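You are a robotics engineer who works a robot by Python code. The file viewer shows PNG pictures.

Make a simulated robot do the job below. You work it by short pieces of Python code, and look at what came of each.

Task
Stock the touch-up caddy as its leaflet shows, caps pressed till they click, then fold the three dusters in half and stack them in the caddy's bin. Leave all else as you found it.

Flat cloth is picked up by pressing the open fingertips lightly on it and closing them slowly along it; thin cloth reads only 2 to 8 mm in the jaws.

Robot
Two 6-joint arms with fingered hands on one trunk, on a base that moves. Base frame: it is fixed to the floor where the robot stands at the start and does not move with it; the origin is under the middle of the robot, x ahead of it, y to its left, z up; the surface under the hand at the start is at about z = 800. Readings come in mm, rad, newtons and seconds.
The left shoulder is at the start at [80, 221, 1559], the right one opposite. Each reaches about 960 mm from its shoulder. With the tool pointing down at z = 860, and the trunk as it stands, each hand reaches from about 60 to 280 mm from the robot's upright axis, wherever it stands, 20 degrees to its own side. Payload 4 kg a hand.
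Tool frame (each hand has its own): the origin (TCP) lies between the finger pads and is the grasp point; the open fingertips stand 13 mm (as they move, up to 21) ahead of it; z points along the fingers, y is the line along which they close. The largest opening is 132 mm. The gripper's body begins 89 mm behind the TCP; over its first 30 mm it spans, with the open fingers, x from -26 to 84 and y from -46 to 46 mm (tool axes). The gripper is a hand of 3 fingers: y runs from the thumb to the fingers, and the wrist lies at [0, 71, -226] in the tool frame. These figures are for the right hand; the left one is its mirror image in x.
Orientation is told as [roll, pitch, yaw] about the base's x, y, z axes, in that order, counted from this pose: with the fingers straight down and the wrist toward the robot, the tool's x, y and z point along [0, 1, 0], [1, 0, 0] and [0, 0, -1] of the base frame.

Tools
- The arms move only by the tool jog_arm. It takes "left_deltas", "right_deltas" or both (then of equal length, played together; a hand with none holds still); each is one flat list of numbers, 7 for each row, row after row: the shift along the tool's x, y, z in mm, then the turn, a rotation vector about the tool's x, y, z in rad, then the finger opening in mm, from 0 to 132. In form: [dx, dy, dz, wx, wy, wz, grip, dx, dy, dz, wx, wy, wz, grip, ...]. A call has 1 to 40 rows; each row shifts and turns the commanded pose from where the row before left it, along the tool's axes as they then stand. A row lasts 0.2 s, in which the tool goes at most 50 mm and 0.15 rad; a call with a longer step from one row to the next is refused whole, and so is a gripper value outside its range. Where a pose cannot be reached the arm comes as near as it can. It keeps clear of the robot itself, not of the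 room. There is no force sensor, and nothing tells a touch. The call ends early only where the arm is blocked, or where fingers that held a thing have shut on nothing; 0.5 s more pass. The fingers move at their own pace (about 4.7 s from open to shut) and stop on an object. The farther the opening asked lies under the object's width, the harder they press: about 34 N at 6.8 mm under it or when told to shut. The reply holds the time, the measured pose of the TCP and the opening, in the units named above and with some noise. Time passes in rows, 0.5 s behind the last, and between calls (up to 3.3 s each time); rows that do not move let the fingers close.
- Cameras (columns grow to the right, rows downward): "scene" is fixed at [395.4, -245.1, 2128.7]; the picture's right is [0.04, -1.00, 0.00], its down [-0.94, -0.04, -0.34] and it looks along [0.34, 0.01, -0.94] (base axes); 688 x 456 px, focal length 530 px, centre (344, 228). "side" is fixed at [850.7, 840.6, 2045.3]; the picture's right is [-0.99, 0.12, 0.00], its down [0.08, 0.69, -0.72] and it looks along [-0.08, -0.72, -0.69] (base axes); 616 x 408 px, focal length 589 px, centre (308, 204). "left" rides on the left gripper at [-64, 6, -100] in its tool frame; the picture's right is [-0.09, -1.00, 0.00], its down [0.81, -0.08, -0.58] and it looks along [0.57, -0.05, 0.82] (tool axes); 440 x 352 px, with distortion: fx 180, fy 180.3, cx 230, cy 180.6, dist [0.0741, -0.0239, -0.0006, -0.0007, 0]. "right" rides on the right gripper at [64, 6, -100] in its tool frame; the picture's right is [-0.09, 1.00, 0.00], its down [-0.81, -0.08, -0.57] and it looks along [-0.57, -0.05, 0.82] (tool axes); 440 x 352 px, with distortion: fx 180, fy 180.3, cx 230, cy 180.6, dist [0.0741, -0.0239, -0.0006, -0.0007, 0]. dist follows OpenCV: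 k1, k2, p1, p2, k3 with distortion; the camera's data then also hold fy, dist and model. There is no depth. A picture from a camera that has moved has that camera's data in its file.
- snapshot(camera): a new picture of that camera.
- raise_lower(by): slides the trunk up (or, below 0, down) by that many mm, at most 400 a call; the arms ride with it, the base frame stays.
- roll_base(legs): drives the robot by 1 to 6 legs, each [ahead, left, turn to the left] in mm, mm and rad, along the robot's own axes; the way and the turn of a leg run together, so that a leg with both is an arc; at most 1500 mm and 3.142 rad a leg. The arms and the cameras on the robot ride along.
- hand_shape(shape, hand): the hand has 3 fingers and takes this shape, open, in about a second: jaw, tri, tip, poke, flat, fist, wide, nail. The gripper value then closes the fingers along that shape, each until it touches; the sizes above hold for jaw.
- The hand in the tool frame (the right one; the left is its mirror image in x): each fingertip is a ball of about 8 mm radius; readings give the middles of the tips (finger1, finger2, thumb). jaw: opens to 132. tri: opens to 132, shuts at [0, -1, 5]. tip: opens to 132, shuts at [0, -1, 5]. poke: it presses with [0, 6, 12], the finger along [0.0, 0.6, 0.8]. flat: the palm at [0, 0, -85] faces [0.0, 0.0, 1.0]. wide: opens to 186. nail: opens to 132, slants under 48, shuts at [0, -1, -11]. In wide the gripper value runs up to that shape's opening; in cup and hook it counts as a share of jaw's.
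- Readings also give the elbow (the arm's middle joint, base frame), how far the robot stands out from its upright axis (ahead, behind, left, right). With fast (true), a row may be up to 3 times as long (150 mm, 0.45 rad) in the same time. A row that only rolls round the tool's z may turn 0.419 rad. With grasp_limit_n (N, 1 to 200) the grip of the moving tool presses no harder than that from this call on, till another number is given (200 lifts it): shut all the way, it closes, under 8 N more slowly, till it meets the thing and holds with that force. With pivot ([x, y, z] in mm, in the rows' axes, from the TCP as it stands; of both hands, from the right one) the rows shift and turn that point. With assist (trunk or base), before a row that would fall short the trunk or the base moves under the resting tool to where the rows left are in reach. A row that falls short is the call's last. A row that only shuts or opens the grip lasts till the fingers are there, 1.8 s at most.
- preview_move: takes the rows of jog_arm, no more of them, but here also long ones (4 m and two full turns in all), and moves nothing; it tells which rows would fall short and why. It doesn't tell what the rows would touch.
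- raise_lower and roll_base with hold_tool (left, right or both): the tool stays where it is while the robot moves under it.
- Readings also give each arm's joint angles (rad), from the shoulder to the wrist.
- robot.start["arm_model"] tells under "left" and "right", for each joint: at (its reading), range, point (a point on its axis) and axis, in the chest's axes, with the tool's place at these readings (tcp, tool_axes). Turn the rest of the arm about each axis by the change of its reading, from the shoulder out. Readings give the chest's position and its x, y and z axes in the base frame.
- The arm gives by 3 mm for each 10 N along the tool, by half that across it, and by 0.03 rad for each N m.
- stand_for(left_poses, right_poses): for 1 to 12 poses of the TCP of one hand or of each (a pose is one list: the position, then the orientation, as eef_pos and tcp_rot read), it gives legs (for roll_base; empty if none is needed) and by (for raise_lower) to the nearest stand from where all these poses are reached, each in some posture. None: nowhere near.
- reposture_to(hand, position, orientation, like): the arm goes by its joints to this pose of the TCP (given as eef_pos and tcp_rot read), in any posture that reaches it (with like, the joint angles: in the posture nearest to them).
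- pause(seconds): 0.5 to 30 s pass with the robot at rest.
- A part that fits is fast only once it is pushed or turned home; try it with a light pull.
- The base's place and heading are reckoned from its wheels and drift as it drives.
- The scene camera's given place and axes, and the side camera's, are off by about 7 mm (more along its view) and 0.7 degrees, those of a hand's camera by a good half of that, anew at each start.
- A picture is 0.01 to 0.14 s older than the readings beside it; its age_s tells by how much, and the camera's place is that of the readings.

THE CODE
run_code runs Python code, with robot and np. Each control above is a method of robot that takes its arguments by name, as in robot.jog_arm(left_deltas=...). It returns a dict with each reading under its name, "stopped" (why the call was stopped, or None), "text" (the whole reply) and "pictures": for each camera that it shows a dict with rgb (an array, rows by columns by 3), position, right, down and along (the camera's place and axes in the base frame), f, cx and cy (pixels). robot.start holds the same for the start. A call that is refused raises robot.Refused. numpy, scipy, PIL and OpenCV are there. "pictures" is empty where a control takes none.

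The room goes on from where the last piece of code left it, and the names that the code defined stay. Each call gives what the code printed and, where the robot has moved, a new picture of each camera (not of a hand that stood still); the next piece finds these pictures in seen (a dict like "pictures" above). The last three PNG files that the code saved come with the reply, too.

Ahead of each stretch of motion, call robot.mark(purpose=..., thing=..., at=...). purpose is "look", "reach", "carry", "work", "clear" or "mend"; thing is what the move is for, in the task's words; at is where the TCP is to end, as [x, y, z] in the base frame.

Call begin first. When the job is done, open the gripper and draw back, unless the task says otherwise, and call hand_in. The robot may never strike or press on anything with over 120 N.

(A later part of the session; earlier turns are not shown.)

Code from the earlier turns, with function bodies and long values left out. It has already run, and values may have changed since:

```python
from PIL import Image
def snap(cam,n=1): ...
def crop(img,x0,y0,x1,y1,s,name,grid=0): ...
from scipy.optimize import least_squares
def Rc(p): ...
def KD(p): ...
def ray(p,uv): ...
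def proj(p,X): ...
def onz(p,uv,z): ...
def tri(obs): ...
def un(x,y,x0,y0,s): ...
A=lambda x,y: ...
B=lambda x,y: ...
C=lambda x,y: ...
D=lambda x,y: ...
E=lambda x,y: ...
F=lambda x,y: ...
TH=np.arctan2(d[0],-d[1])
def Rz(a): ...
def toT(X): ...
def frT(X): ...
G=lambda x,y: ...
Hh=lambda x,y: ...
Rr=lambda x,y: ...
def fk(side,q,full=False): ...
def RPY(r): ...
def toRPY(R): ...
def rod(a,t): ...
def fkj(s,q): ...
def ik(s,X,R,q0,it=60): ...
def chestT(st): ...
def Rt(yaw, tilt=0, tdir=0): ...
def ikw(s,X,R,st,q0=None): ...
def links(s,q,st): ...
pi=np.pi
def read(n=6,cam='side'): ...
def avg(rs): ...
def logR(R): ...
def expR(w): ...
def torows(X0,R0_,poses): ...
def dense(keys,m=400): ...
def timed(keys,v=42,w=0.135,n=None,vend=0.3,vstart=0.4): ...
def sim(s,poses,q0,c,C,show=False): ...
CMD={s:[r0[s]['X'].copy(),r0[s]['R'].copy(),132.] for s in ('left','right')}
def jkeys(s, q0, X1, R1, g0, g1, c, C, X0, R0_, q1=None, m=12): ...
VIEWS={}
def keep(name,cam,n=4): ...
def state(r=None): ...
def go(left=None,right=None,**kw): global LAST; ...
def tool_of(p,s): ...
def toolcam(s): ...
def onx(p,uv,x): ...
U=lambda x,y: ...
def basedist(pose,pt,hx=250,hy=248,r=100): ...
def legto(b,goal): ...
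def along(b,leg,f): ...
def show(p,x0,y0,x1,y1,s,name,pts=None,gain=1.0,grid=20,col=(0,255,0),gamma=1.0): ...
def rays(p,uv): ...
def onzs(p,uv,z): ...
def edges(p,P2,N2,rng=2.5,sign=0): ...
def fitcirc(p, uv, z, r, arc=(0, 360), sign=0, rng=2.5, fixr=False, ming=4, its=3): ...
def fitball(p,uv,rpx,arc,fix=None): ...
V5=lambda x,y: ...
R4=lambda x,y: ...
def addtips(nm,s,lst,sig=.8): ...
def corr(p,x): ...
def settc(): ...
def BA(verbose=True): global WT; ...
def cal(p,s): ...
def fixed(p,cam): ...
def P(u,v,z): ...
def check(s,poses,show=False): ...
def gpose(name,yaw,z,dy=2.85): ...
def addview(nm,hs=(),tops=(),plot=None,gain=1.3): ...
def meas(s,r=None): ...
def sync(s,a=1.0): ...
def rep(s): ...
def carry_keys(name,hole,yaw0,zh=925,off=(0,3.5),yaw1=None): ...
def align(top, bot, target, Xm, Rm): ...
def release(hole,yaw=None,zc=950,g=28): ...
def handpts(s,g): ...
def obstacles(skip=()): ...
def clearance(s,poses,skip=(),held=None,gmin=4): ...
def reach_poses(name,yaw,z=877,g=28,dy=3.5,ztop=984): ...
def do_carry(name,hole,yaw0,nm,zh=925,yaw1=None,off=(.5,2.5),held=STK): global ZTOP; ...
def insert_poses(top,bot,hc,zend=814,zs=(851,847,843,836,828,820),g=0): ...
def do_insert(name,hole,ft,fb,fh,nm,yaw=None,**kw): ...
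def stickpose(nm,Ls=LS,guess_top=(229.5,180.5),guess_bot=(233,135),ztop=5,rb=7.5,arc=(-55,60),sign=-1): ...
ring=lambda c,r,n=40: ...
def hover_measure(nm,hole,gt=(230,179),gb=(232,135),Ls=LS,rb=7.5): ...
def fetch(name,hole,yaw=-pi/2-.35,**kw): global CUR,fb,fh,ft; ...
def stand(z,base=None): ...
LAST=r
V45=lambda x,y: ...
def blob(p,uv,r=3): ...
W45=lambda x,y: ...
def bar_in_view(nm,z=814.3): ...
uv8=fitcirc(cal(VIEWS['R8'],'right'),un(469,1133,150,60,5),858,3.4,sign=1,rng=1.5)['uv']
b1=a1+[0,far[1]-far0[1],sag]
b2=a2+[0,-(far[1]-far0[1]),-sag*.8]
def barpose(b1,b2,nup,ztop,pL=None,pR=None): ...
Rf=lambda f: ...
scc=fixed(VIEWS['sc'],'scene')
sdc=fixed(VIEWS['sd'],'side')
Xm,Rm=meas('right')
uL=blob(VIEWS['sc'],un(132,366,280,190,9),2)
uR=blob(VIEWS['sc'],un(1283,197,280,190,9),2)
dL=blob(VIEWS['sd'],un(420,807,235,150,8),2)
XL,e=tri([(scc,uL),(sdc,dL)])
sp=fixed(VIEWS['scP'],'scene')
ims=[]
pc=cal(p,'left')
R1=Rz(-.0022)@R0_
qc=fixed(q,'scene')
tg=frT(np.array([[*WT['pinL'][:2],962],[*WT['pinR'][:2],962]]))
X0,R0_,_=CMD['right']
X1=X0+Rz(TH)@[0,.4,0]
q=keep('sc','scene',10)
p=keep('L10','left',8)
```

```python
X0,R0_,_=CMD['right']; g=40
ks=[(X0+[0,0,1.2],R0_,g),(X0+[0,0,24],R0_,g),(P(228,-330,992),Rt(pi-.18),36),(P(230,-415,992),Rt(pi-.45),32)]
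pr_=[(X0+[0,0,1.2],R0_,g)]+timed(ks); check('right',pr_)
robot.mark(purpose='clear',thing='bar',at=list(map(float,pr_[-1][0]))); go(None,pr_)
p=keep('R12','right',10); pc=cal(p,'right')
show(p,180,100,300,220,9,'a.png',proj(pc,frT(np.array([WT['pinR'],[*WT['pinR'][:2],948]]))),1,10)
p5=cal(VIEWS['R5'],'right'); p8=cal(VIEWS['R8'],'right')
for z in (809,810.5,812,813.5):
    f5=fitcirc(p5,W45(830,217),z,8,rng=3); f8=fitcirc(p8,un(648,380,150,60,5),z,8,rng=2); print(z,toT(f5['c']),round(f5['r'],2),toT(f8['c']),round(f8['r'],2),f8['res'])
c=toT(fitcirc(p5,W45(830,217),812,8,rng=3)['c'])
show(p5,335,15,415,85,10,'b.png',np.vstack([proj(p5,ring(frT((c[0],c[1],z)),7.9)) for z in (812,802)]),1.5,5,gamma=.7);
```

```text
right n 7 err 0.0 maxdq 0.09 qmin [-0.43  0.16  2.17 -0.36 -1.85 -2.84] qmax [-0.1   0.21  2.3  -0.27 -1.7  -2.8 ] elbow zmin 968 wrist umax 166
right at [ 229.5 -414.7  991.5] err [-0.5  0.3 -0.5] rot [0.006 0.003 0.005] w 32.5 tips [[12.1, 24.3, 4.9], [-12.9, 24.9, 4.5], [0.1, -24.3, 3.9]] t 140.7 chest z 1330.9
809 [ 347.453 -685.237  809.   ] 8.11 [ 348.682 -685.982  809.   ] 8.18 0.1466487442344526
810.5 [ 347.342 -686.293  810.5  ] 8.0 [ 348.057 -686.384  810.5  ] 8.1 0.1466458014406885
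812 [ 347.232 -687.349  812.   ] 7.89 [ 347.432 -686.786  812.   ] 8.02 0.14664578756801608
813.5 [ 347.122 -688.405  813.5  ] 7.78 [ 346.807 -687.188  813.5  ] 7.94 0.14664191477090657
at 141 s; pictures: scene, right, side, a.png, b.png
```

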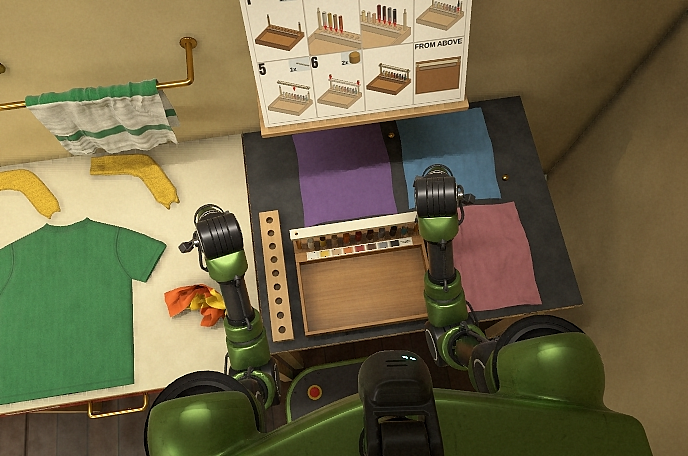

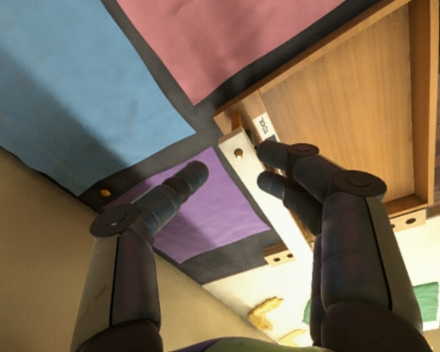

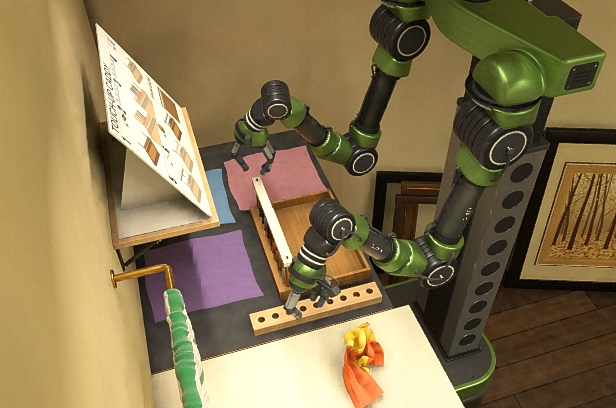

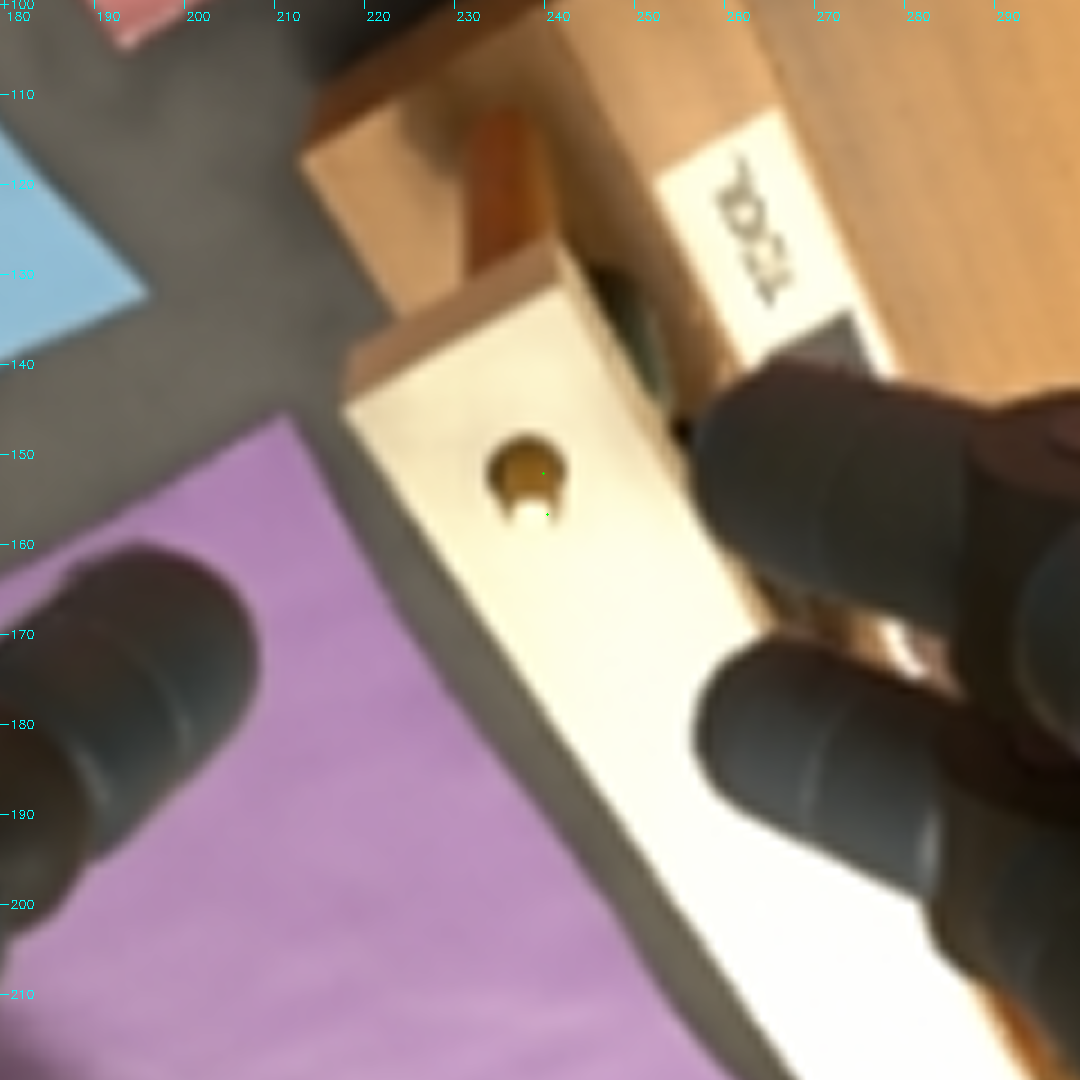

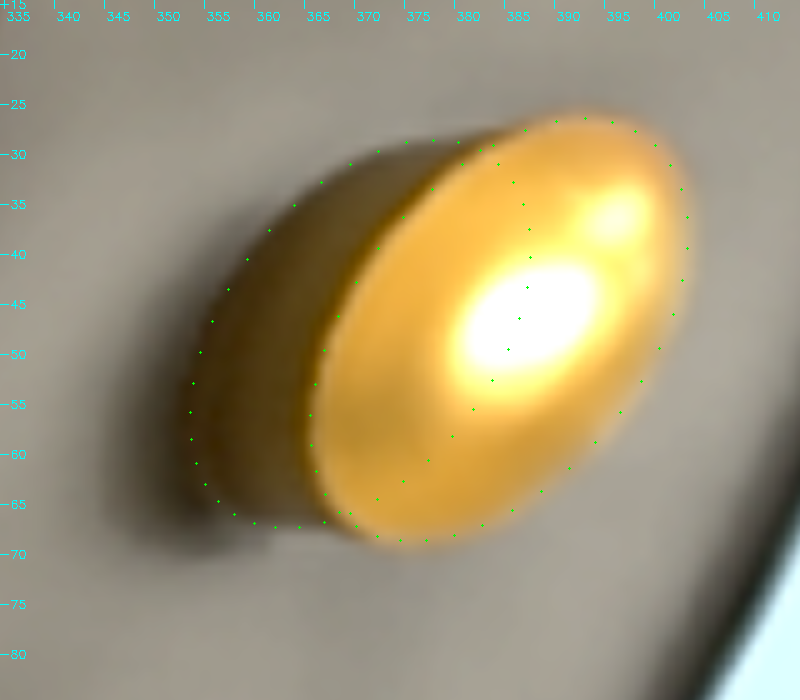

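```python
CUR='cap'
def cappose(c,yaw,z,dy=3.1,roll=-.03):
    R=Rt(yaw)@expR([roll,0,0]); return frT((c[0],c[1],z))-Rt(yaw)[:,1]*dy,R
Xc,Rc2=cappose((347.3,-687.1),2.3,814.2)
X0,R0_,g0=CMD['right']; Rf=lambda f:R0_@expR(logR(R0_.T@Rc2)*f)
ks=[(X0,R0_,g0),(P(275,-560,955),Rf(.5),28),(Xc+Rz(TH)@[-6,10,50],Rf(.97),27),(Xc+[0,0,14],Rc2,27),(Xc,Rc2,27)]
pr_=timed(ks,vend=.1)+[(Xc,Rc2,27)]; check('right',pr_)
robot.mark(purpose='reach',thing='cap',at=list(map(float,Xc))); go(None,pr_)
p=keep('R13','right',6); pc=cal(p,'right'); Xm,Rm=meas('right')
f=fitcirc(pc,proj(pc,P(347.3,-687.1,812)),812,8,rng=2.5); print(toT(f['c']),f['r'],f['res'],Rm.T@(f['c']-Xm))
show(p,170,110,300,220,8,'a.png',f['E'],1.3,10);
```

```text
right n 13 err 0.0 maxdq 0.14 qmin [-0.04  0.19  1.36 -0.34 -1.83 -2.85] qmax [ 0.43  0.43  2.29 -0.23 -1.18 -2.7 ] elbow zmin 970 wrist umax 307
right at [ 349.2 -690.3  815.4] err [-0.2 -0.9  1.2] rot [-0.003  0.003 -0.001] w 26.9 tips [[11.5, 21.3, 4.9], [-11.7, 21.2, 5.2], [-0.3, -21.8, 4.1]] t 143.6 chest z 1331.0
[ 347.955 -687.224  812.   ] 7.995275745824606 0.14400375708955995 [-1.135  3.022  3.488]
at 144 s; pictures: scene, right, side, a.png
```

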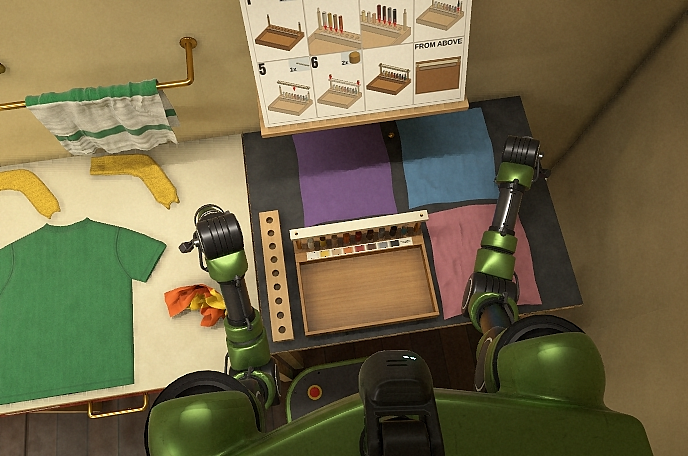

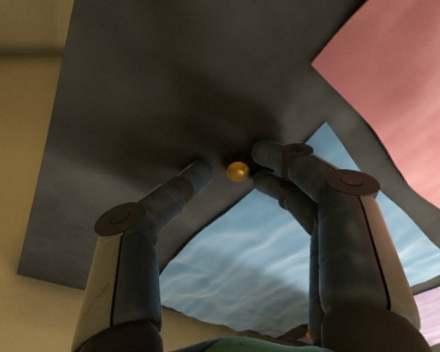

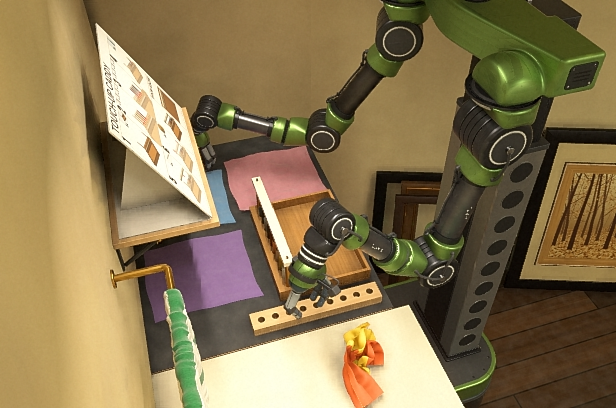

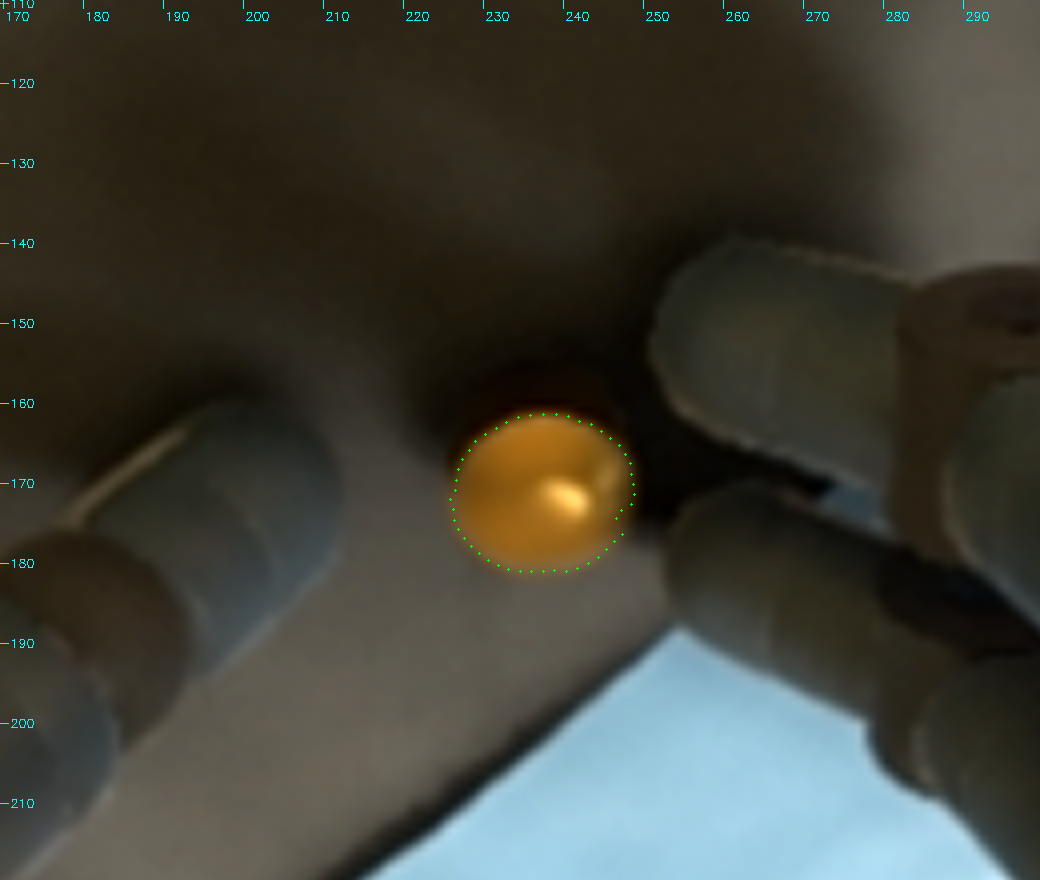

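```python
X0,R0_,_=CMD['right']; X1=X0-R0_[:,0]*.6+[0,0,.2]
go(None,[(X1,R0_,27),(X1,R0_,0)],grasp_limit_n=5)
p=keep('R14','right',6); pc=cal(p,'right'); Xm,Rm=meas('right')
f=fitcirc(pc,(237,170.5),Xm[2]-2.9,8,rng=2.5); print(toT(f['c']),f['r'],f['res'],Rm.T@(f['c']-Xm))
show(p,170,110,300,220,8,'a.png',None,1.6,10,gamma=.8);
```

```text
right at [ 350.3 -690.3  815.3] err [ 0.5 -1.3  0.9] rot [-0.006  0.    -0.001] w 6.8 tips [[11.2, 10.5, 5.4], [-12.4, 11.2, 4.9], [0.2, -13.5, 3.9]] t 145.0 chest z 1330.9
[ 349.395 -689.988  812.4  ] 7.7401452167880365 0.35889808937255274 [0.457 0.784 2.923]
at 145 s; pictures: scene, right, side, a.png
```

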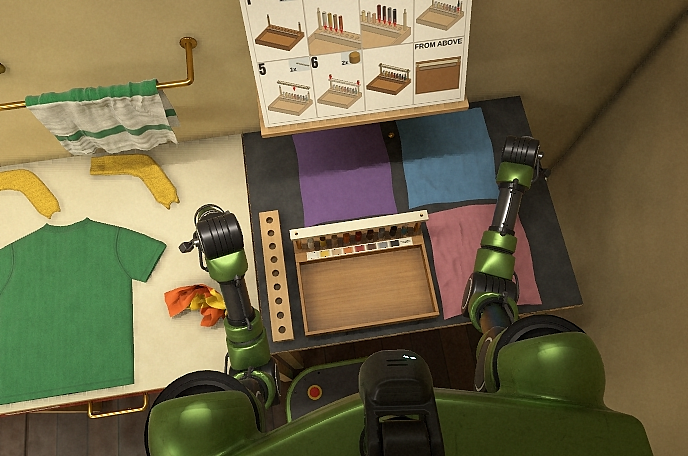

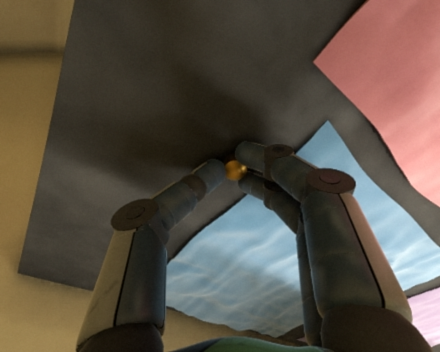

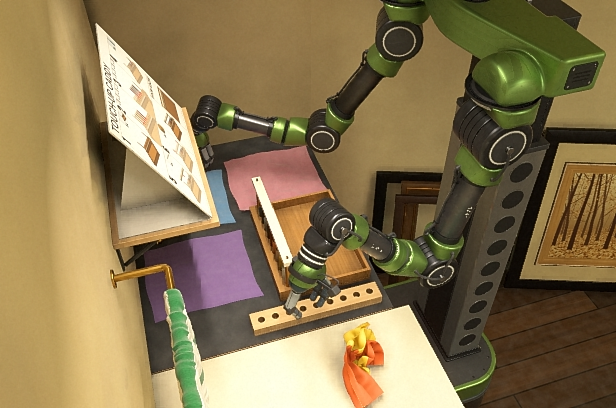

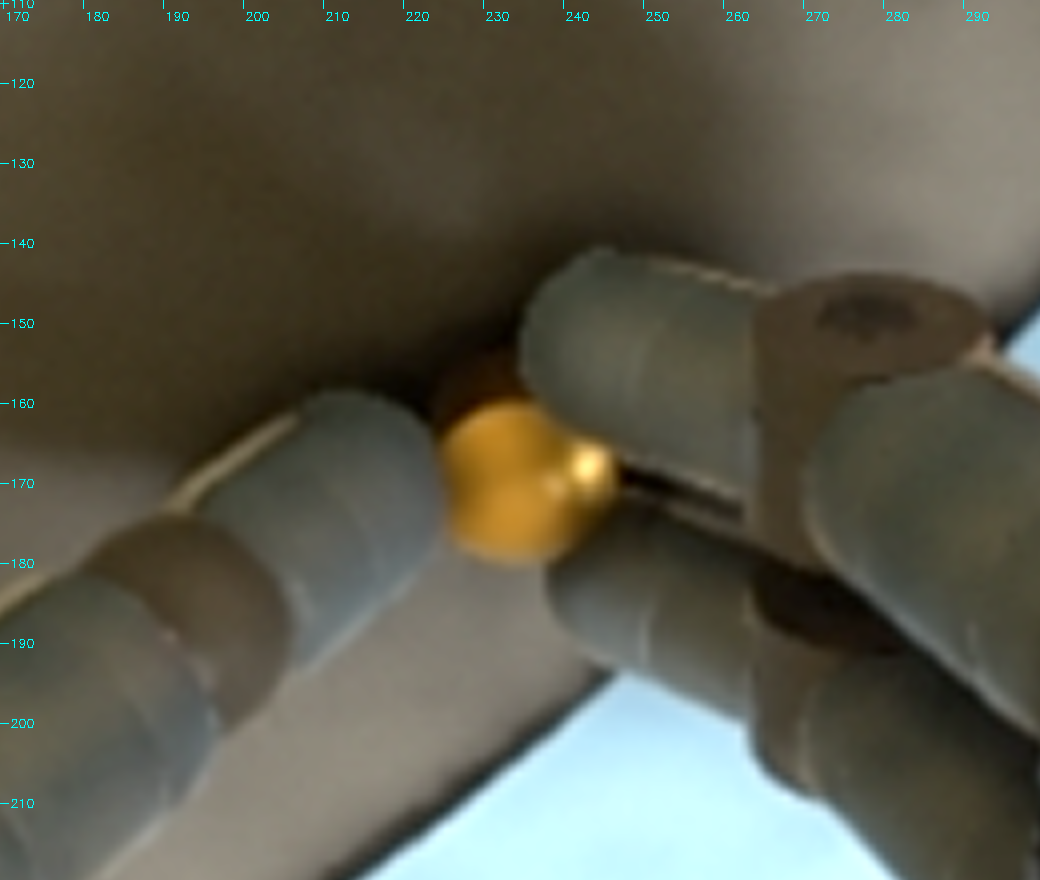

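```python
X0,R0_,_=CMD['right']
robot.mark(purpose='carry',thing='cap',at=list(map(float,P(228,-407,961))))
go(None,[(X0+[0,0,z],R0_,0) for z in (4,11,19,27)])
p=keep('R15','right',8)
show(p,210,140,270,200,16,'a.png',None,1.6,5,gamma=.8); show(VIEWS['R14'],210,140,270,200,16,'b.png',None,1.6,5,gamma=.8);
```

```text
right at [ 350.7 -689.   841.8] err [0.9 0.  0.4] rot [-0.002  0.004 -0.001] w 5.7 tips [[11.2, 10.5, 5.4], [-12.4, 11.2, 4.9], [0.2, -13.5, 3.9]] t 147.2 chest z 1330.9
at 147 s; pictures: scene, right, side, a.png, b.png
```

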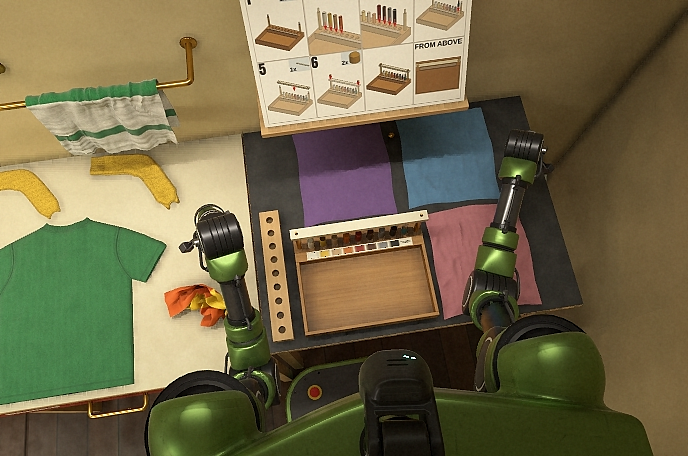

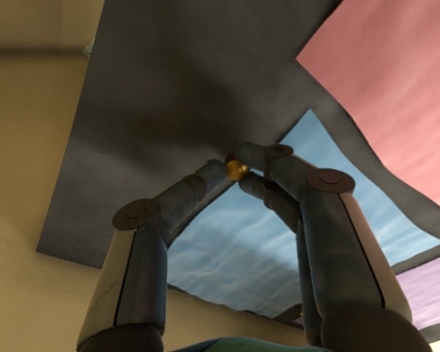

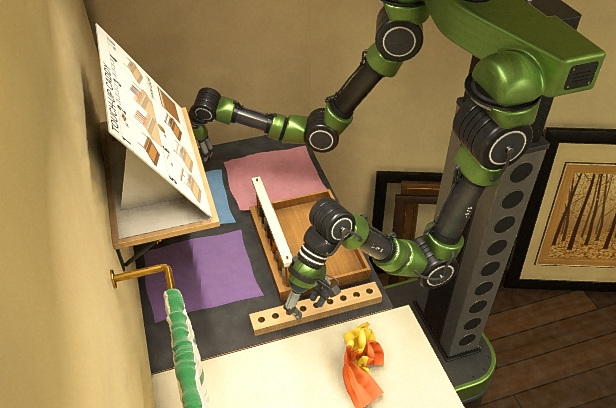

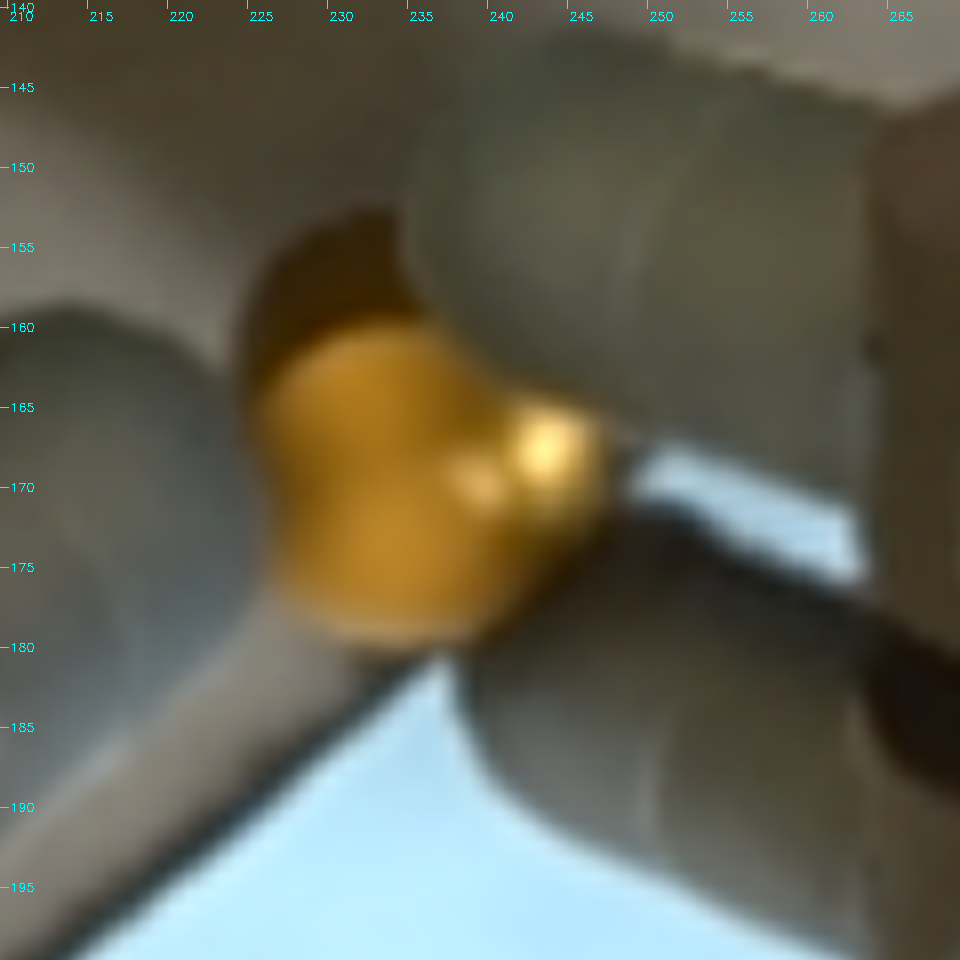

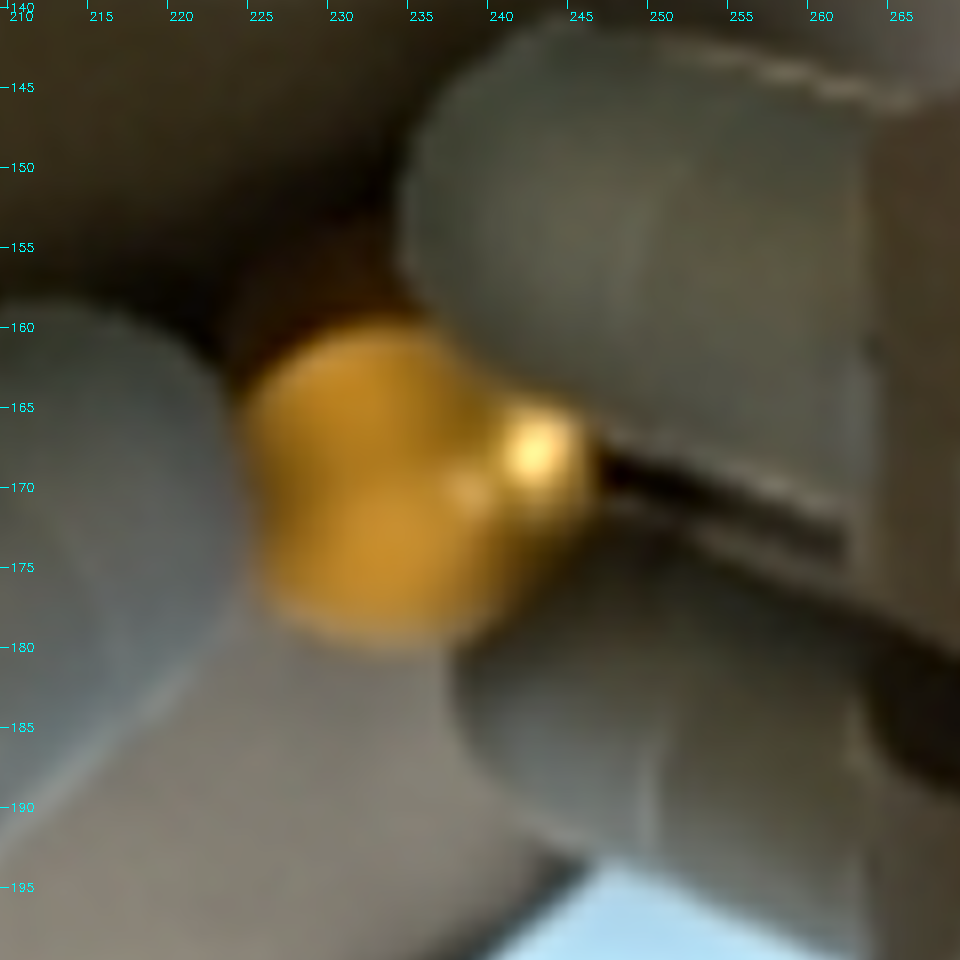

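```python
YR=pi-.45; Rp=Rt(YR)@expR([-.03,0,0]); Xp=frT((*WT['pinR'][:2],990))+Rt(YR)[:,1]*3.5+Rz(TH)@[1,0,0]
X0,R0_,_=CMD['right']; Rf=lambda f:R0_@expR(logR(R0_.T@Rp)*f)
ks=[(X0,R0_,0),(P(325,-640,920),Rf(.15),0),(P(265,-510,985),Rf(.65),0),(Xp,Rp,0)]
pr_=timed(ks,v=38,vend=.15); check('right',pr_); go(None,pr_)
p=keep('R16','right',12); pc=cal(p,'right')
show(p,205,125,265,190,15,'a.png',proj(pc,frT(np.array([WT['pinR'],[*WT['pinR'][:2],948]]))),1,5);
```

```text
right n 12 err 0.0 maxdq 0.12 qmin [-0.12  0.19  1.5  -0.36 -1.88 -2.85] qmax [ 0.42  0.42  2.3  -0.25 -1.31 -2.74] elbow zmin 970 wrist umax 302
right at [ 225.4 -404.6  989.9] err [ 0.6  0.4 -0.1] rot [ 0.002  0.004 -0.002] w 6.0 tips [[12.4, 10.1, 4.6], [-12.4, 11.2, 4.9], [0.2, -13.5, 3.9]] t 150.6 chest z 1330.9
at 151 s; pictures: scene, right, side, a.png
```

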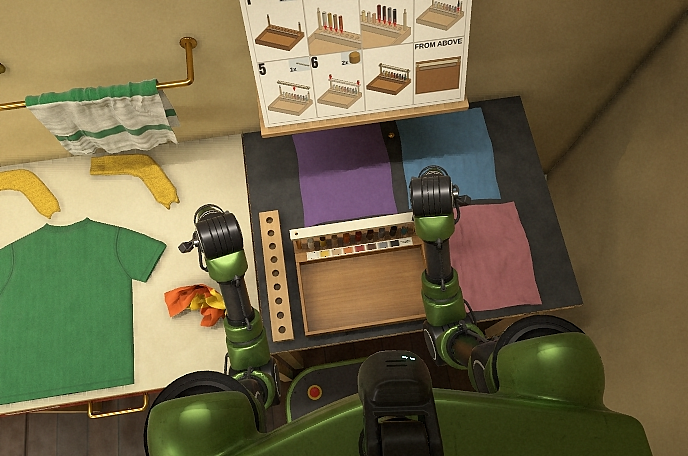

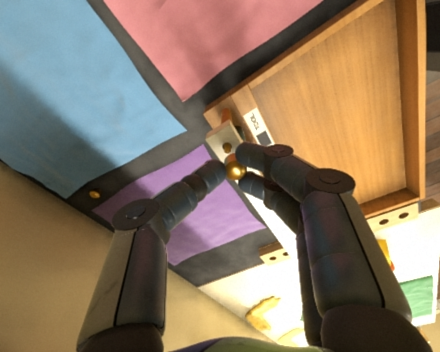

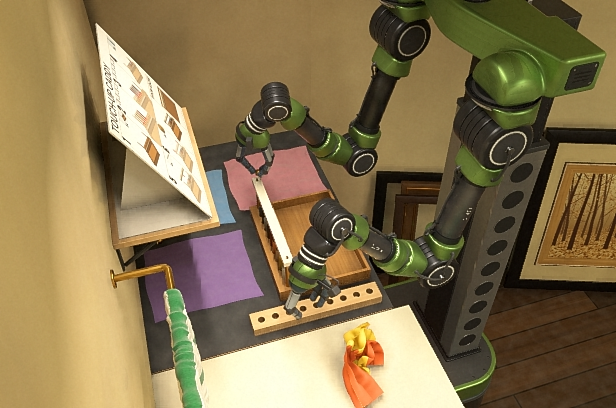

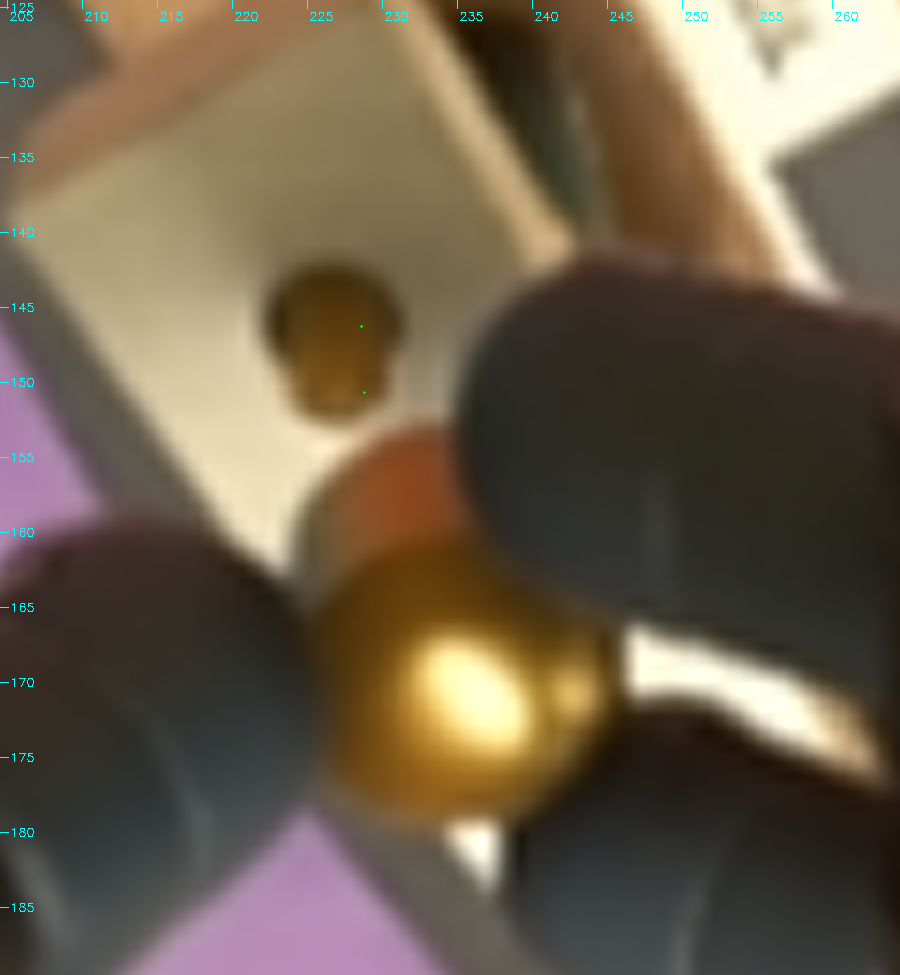

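```python
def cap_measure(nm,pin,guess_pin,gb=(234.5,162),plotname='a.png'):
    p=VIEWS[nm]; pc=cal(p,'right'); Xm,Rm=tool_of(p,'right'); d=toT(pc['position'])-toT(Xm); a=np.degrees(np.arctan2(d[1],d[0]))
    fh=fitcirc(pc,guess_pin,948.3,3.6,arc=(a-100,a+100),sign=1,rng=1.5)
    fb=fitcirc(pc,gb,Xm[2]-12.8,8,arc=(a+5,a+95),fixr=True,rng=1.5,ming=2)
    print('hole',toT(fh['c'])-WT[pin],round(fh['r'],2),round(fh['res'],2),Rm.T@(fh['c']-Xm),'cap bottom',Rm.T@(fb['c']-Xm),round(fb['res'],2),fb['n'],fb['uv'])
    show(p,205,125,265,190,15,plotname,np.vstack([fh['E'],fb['E'],proj(pc,ring(fb['c'],8,16)),proj(pc,ring(fb['c']+[0,0,10],8,30))]),1,5)
    return fh,fb
fh,fb=cap_measure('R16','pinR',(226.6,146.1))
p=VIEWS['R16']; pc=cal(p,'right'); Xm,Rm=meas('right')
print('tip',toT(onz(pc,(226.9,150.3),956.3))-WT['pinR'])
p12=cal(VIEWS['R12'],'right'); print('R12',toT(onz(p12,(238.0,152.2),948.3))-WT['pinR'],toT(onz(p12,(238.6,156.6),956.6))-WT['pinR'])
p15=cal(VIEWS['R15'],'right'); X15,R15=tool_of(VIEWS['R15'],'right'); d=toT(p15['position'])-toT(X15); a=np.degrees(np.arctan2(d[1],d[0]))
f=fitcirc(p15,(235,169.8),X15[2]-2.8,8,rng=1.2,fixr=True); print('top',R15.T@(f['c']-X15),f['res'])
t=np.array(LAST['right_fingertips'])[:,:2]; print(least_squares(lambda x:np.linalg.norm(t-x[:2],axis=1)-x[2],[0,0,15]).x)
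```

```text
hole [ 1.445 -0.774 -8.325] 4.08 0.04 [ 1.152 -5.31  41.44 ] cap bottom [ 0.795  1.004 12.843] 0.07 48 [234.522 162.768]
tip [ 1.241 -0.959 -0.325]
R12 [ 1.431 -0.951 -8.325] [ 1.247 -0.833 -0.025]
top [0.538 0.408 2.816] 0.4102376935295953
[-0.394  1.761 15.272]
at 151 s; pictures: a.png
```

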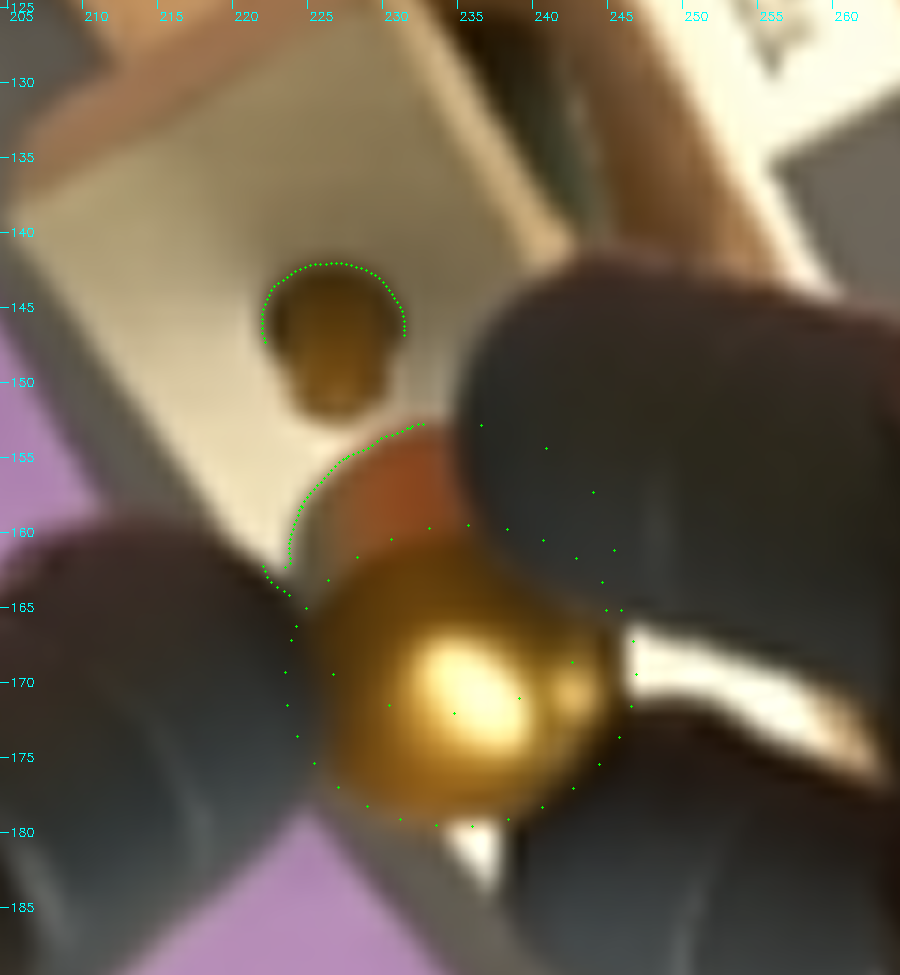

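```python
capT=np.array([.65,1.05,12.8]); Xm,Rm=meas('right'); pinW=frT(WT['pinR']+[1.33,-.87,0]); X0,R0_,_=CMD['right']
def over(z): return X0+(np.r_[pinW[:2],z]-(Xm+Rm@capT))
go(None,[(over(z),R0_,0) for z in (972,965,961,958.5,956.5,954.5,952.5,951)])
p=keep('R17','right',8)
show(p,205,125,265,190,12,'a.png',None,1.3,5)
q=keep('sd','side',10); qc=fixed(q,'side'); show(q,240,160,280,195,20,'b.png',proj(qc,frT(np.array([[*WT['pinR'][:2],z] for z in (948,958)]))),1,5);
```

```text
right at [ 229.7 -408.   965.1] err [ 0.5 -0.1  1.2] rot [ 0.003  0.002 -0.002] w 6.2 tips [[12.4, 10.1, 4.6], [-12.4, 11.2, 4.9], [0.2, -13.5, 3.9]] t 152.3 chest z 1331.0
at 152 s; pictures: scene, right, side, a.png, b.png
```

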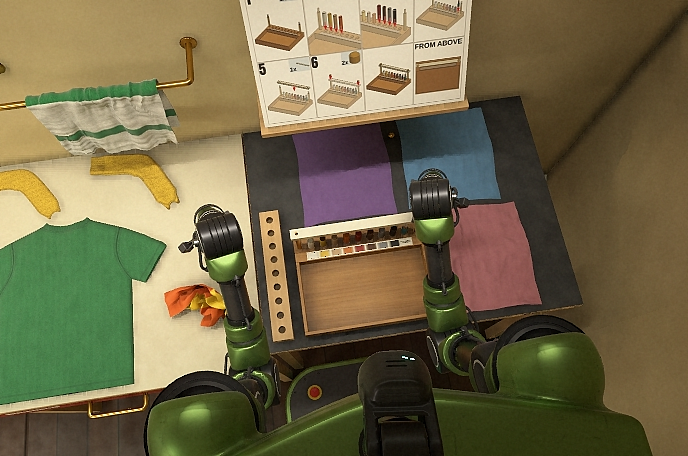

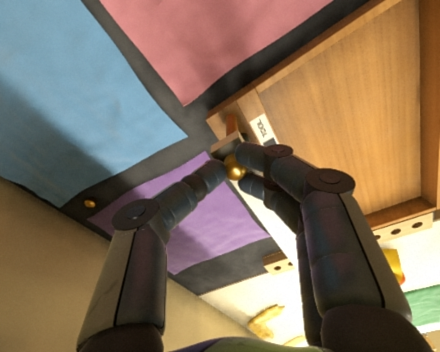

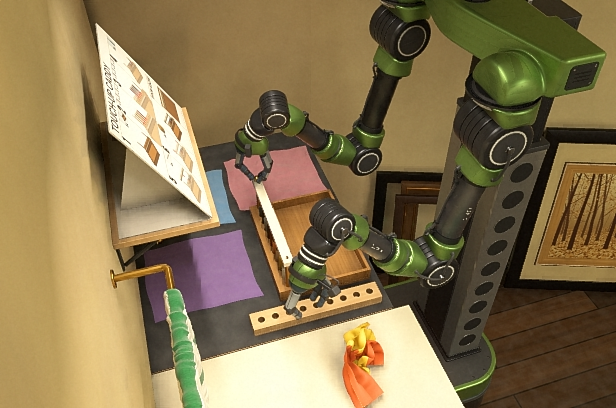

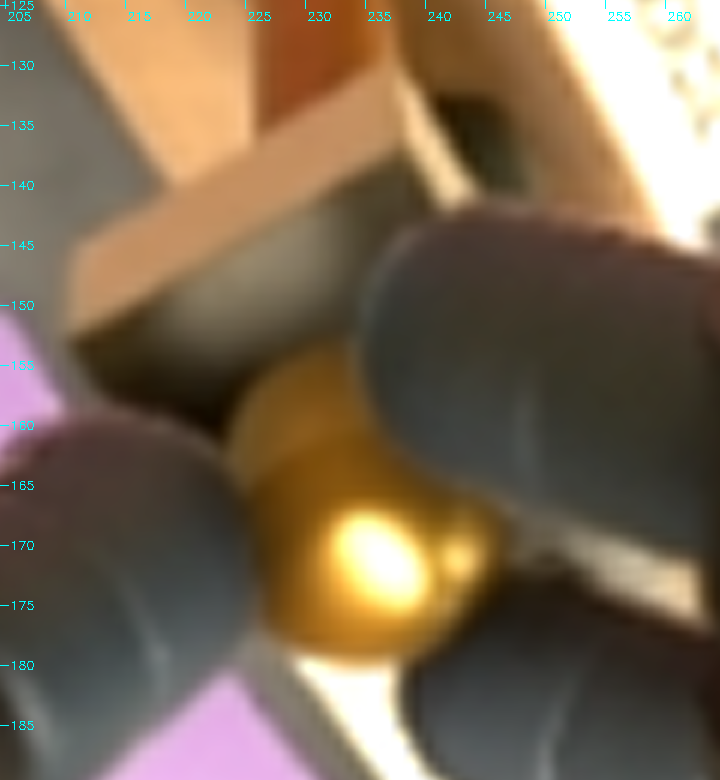

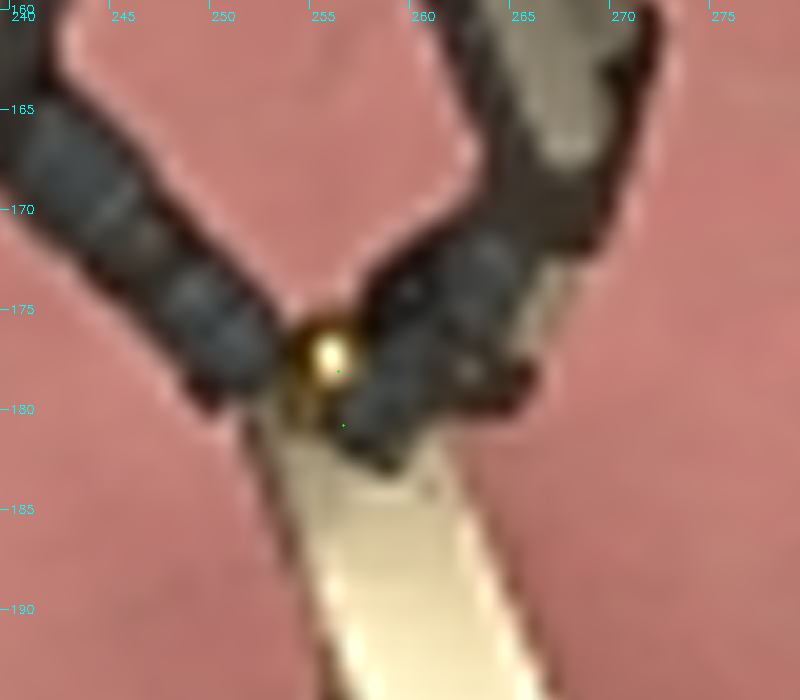

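```python
X0,R0_,_=CMD['right']; Xm,Rm=meas('right'); Rq=R0_@expR([.03,0,0])
capW=Xm+Rm@np.array([.5,.6,2.6]); Xq=np.r_[capW[:2]+(X0-Xm)[:2],0]
at=lambda z:Xq+[0,0,z]
robot.mark(purpose='work',thing='cap',at=list(map(float,at(969))))
go(None,[(X0+[0,0,.8],R0_,20),(at(972),Rq,20),(at(980),Rq,20),(at(980),Rq,0)]+[(at(z),Rq,0) for z in (977,974,971,968,965,962.5)],grasp_limit_n=20)
p=keep('R18','right',6); show(p,205,125,265,190,12,'a.png',None,1.3,5)
q=keep('sd','side',10); qc=fixed(q,'side'); show(q,240,160,280,195,20,'b.png',proj(qc,frT(np.array([[*WT['pinR'][:2],z] for z in (948,958)]))),1,5);
```

```text
right at [ 232.5 -409.1  973.8] err [ 4.1 -1.1 11.3] rot [-0.001 -0.018 -0.004] w 0.0 tips [[12.1, 3.5, 4.2], [-12.2, 2.5, 3.5], [0.5, 0.3, -1.1]] t 156.5 chest z 1331.2
at 157 s; pictures: scene, right, side, a.png, b.png
```

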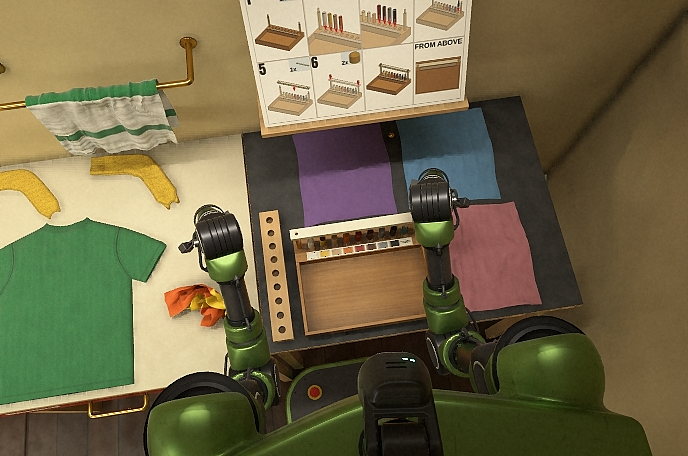

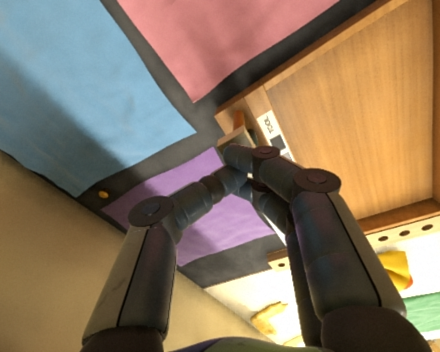

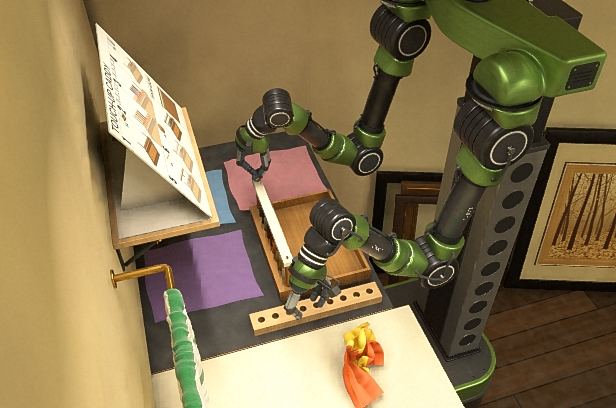

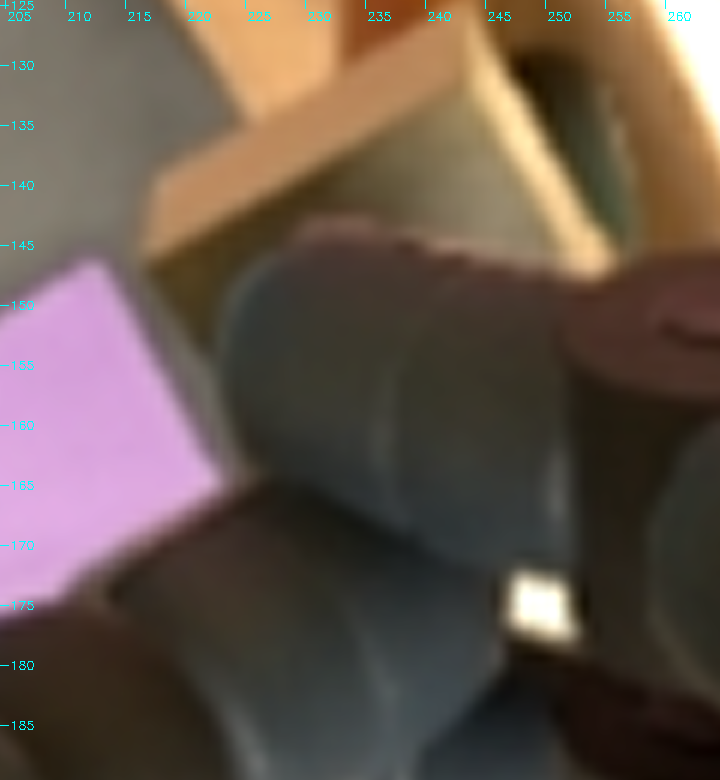

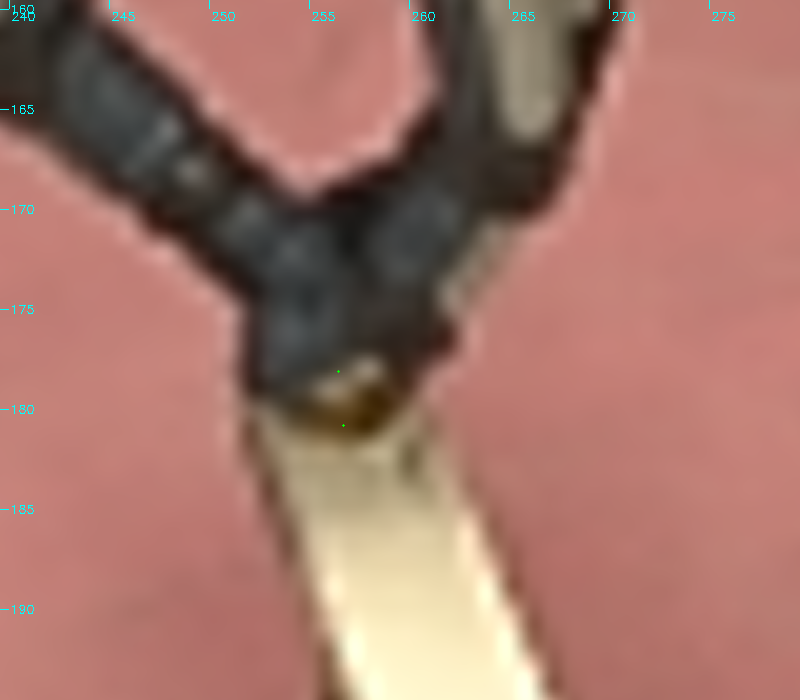

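```python
X0,R0_,_=CMD['right']; d=Rz(TH)@np.array([-4.5,1.2,-7.5])
go(None,[(X0+d*f,R0_,0) for f in (.25,.5,.75,1)])
p=keep('R19','right',6); show(p,205,125,265,190,12,'a.png',None,1.3,5)
q=keep('sd','side',10); qc=fixed(q,'side'); show(q,240,160,280,195,20,'b.png',proj(qc,frT(np.array([[*WT['pinR'][:2],z] for z in (948,958)]))),1,5);
```

```text
right at [ 231.  -408.7  970.8] err [ 7.1 -1.9 15.8] rot [-0.003 -0.03  -0.004] w 3.1 tips [[12.2, -0.3, 1.2], [-12.2, 0.3, 1.8], [0.7, -0.7, -3.0]] t 157.9 chest z 1331.1
at 158 s; pictures: scene, right, side, a.png, b.png
```

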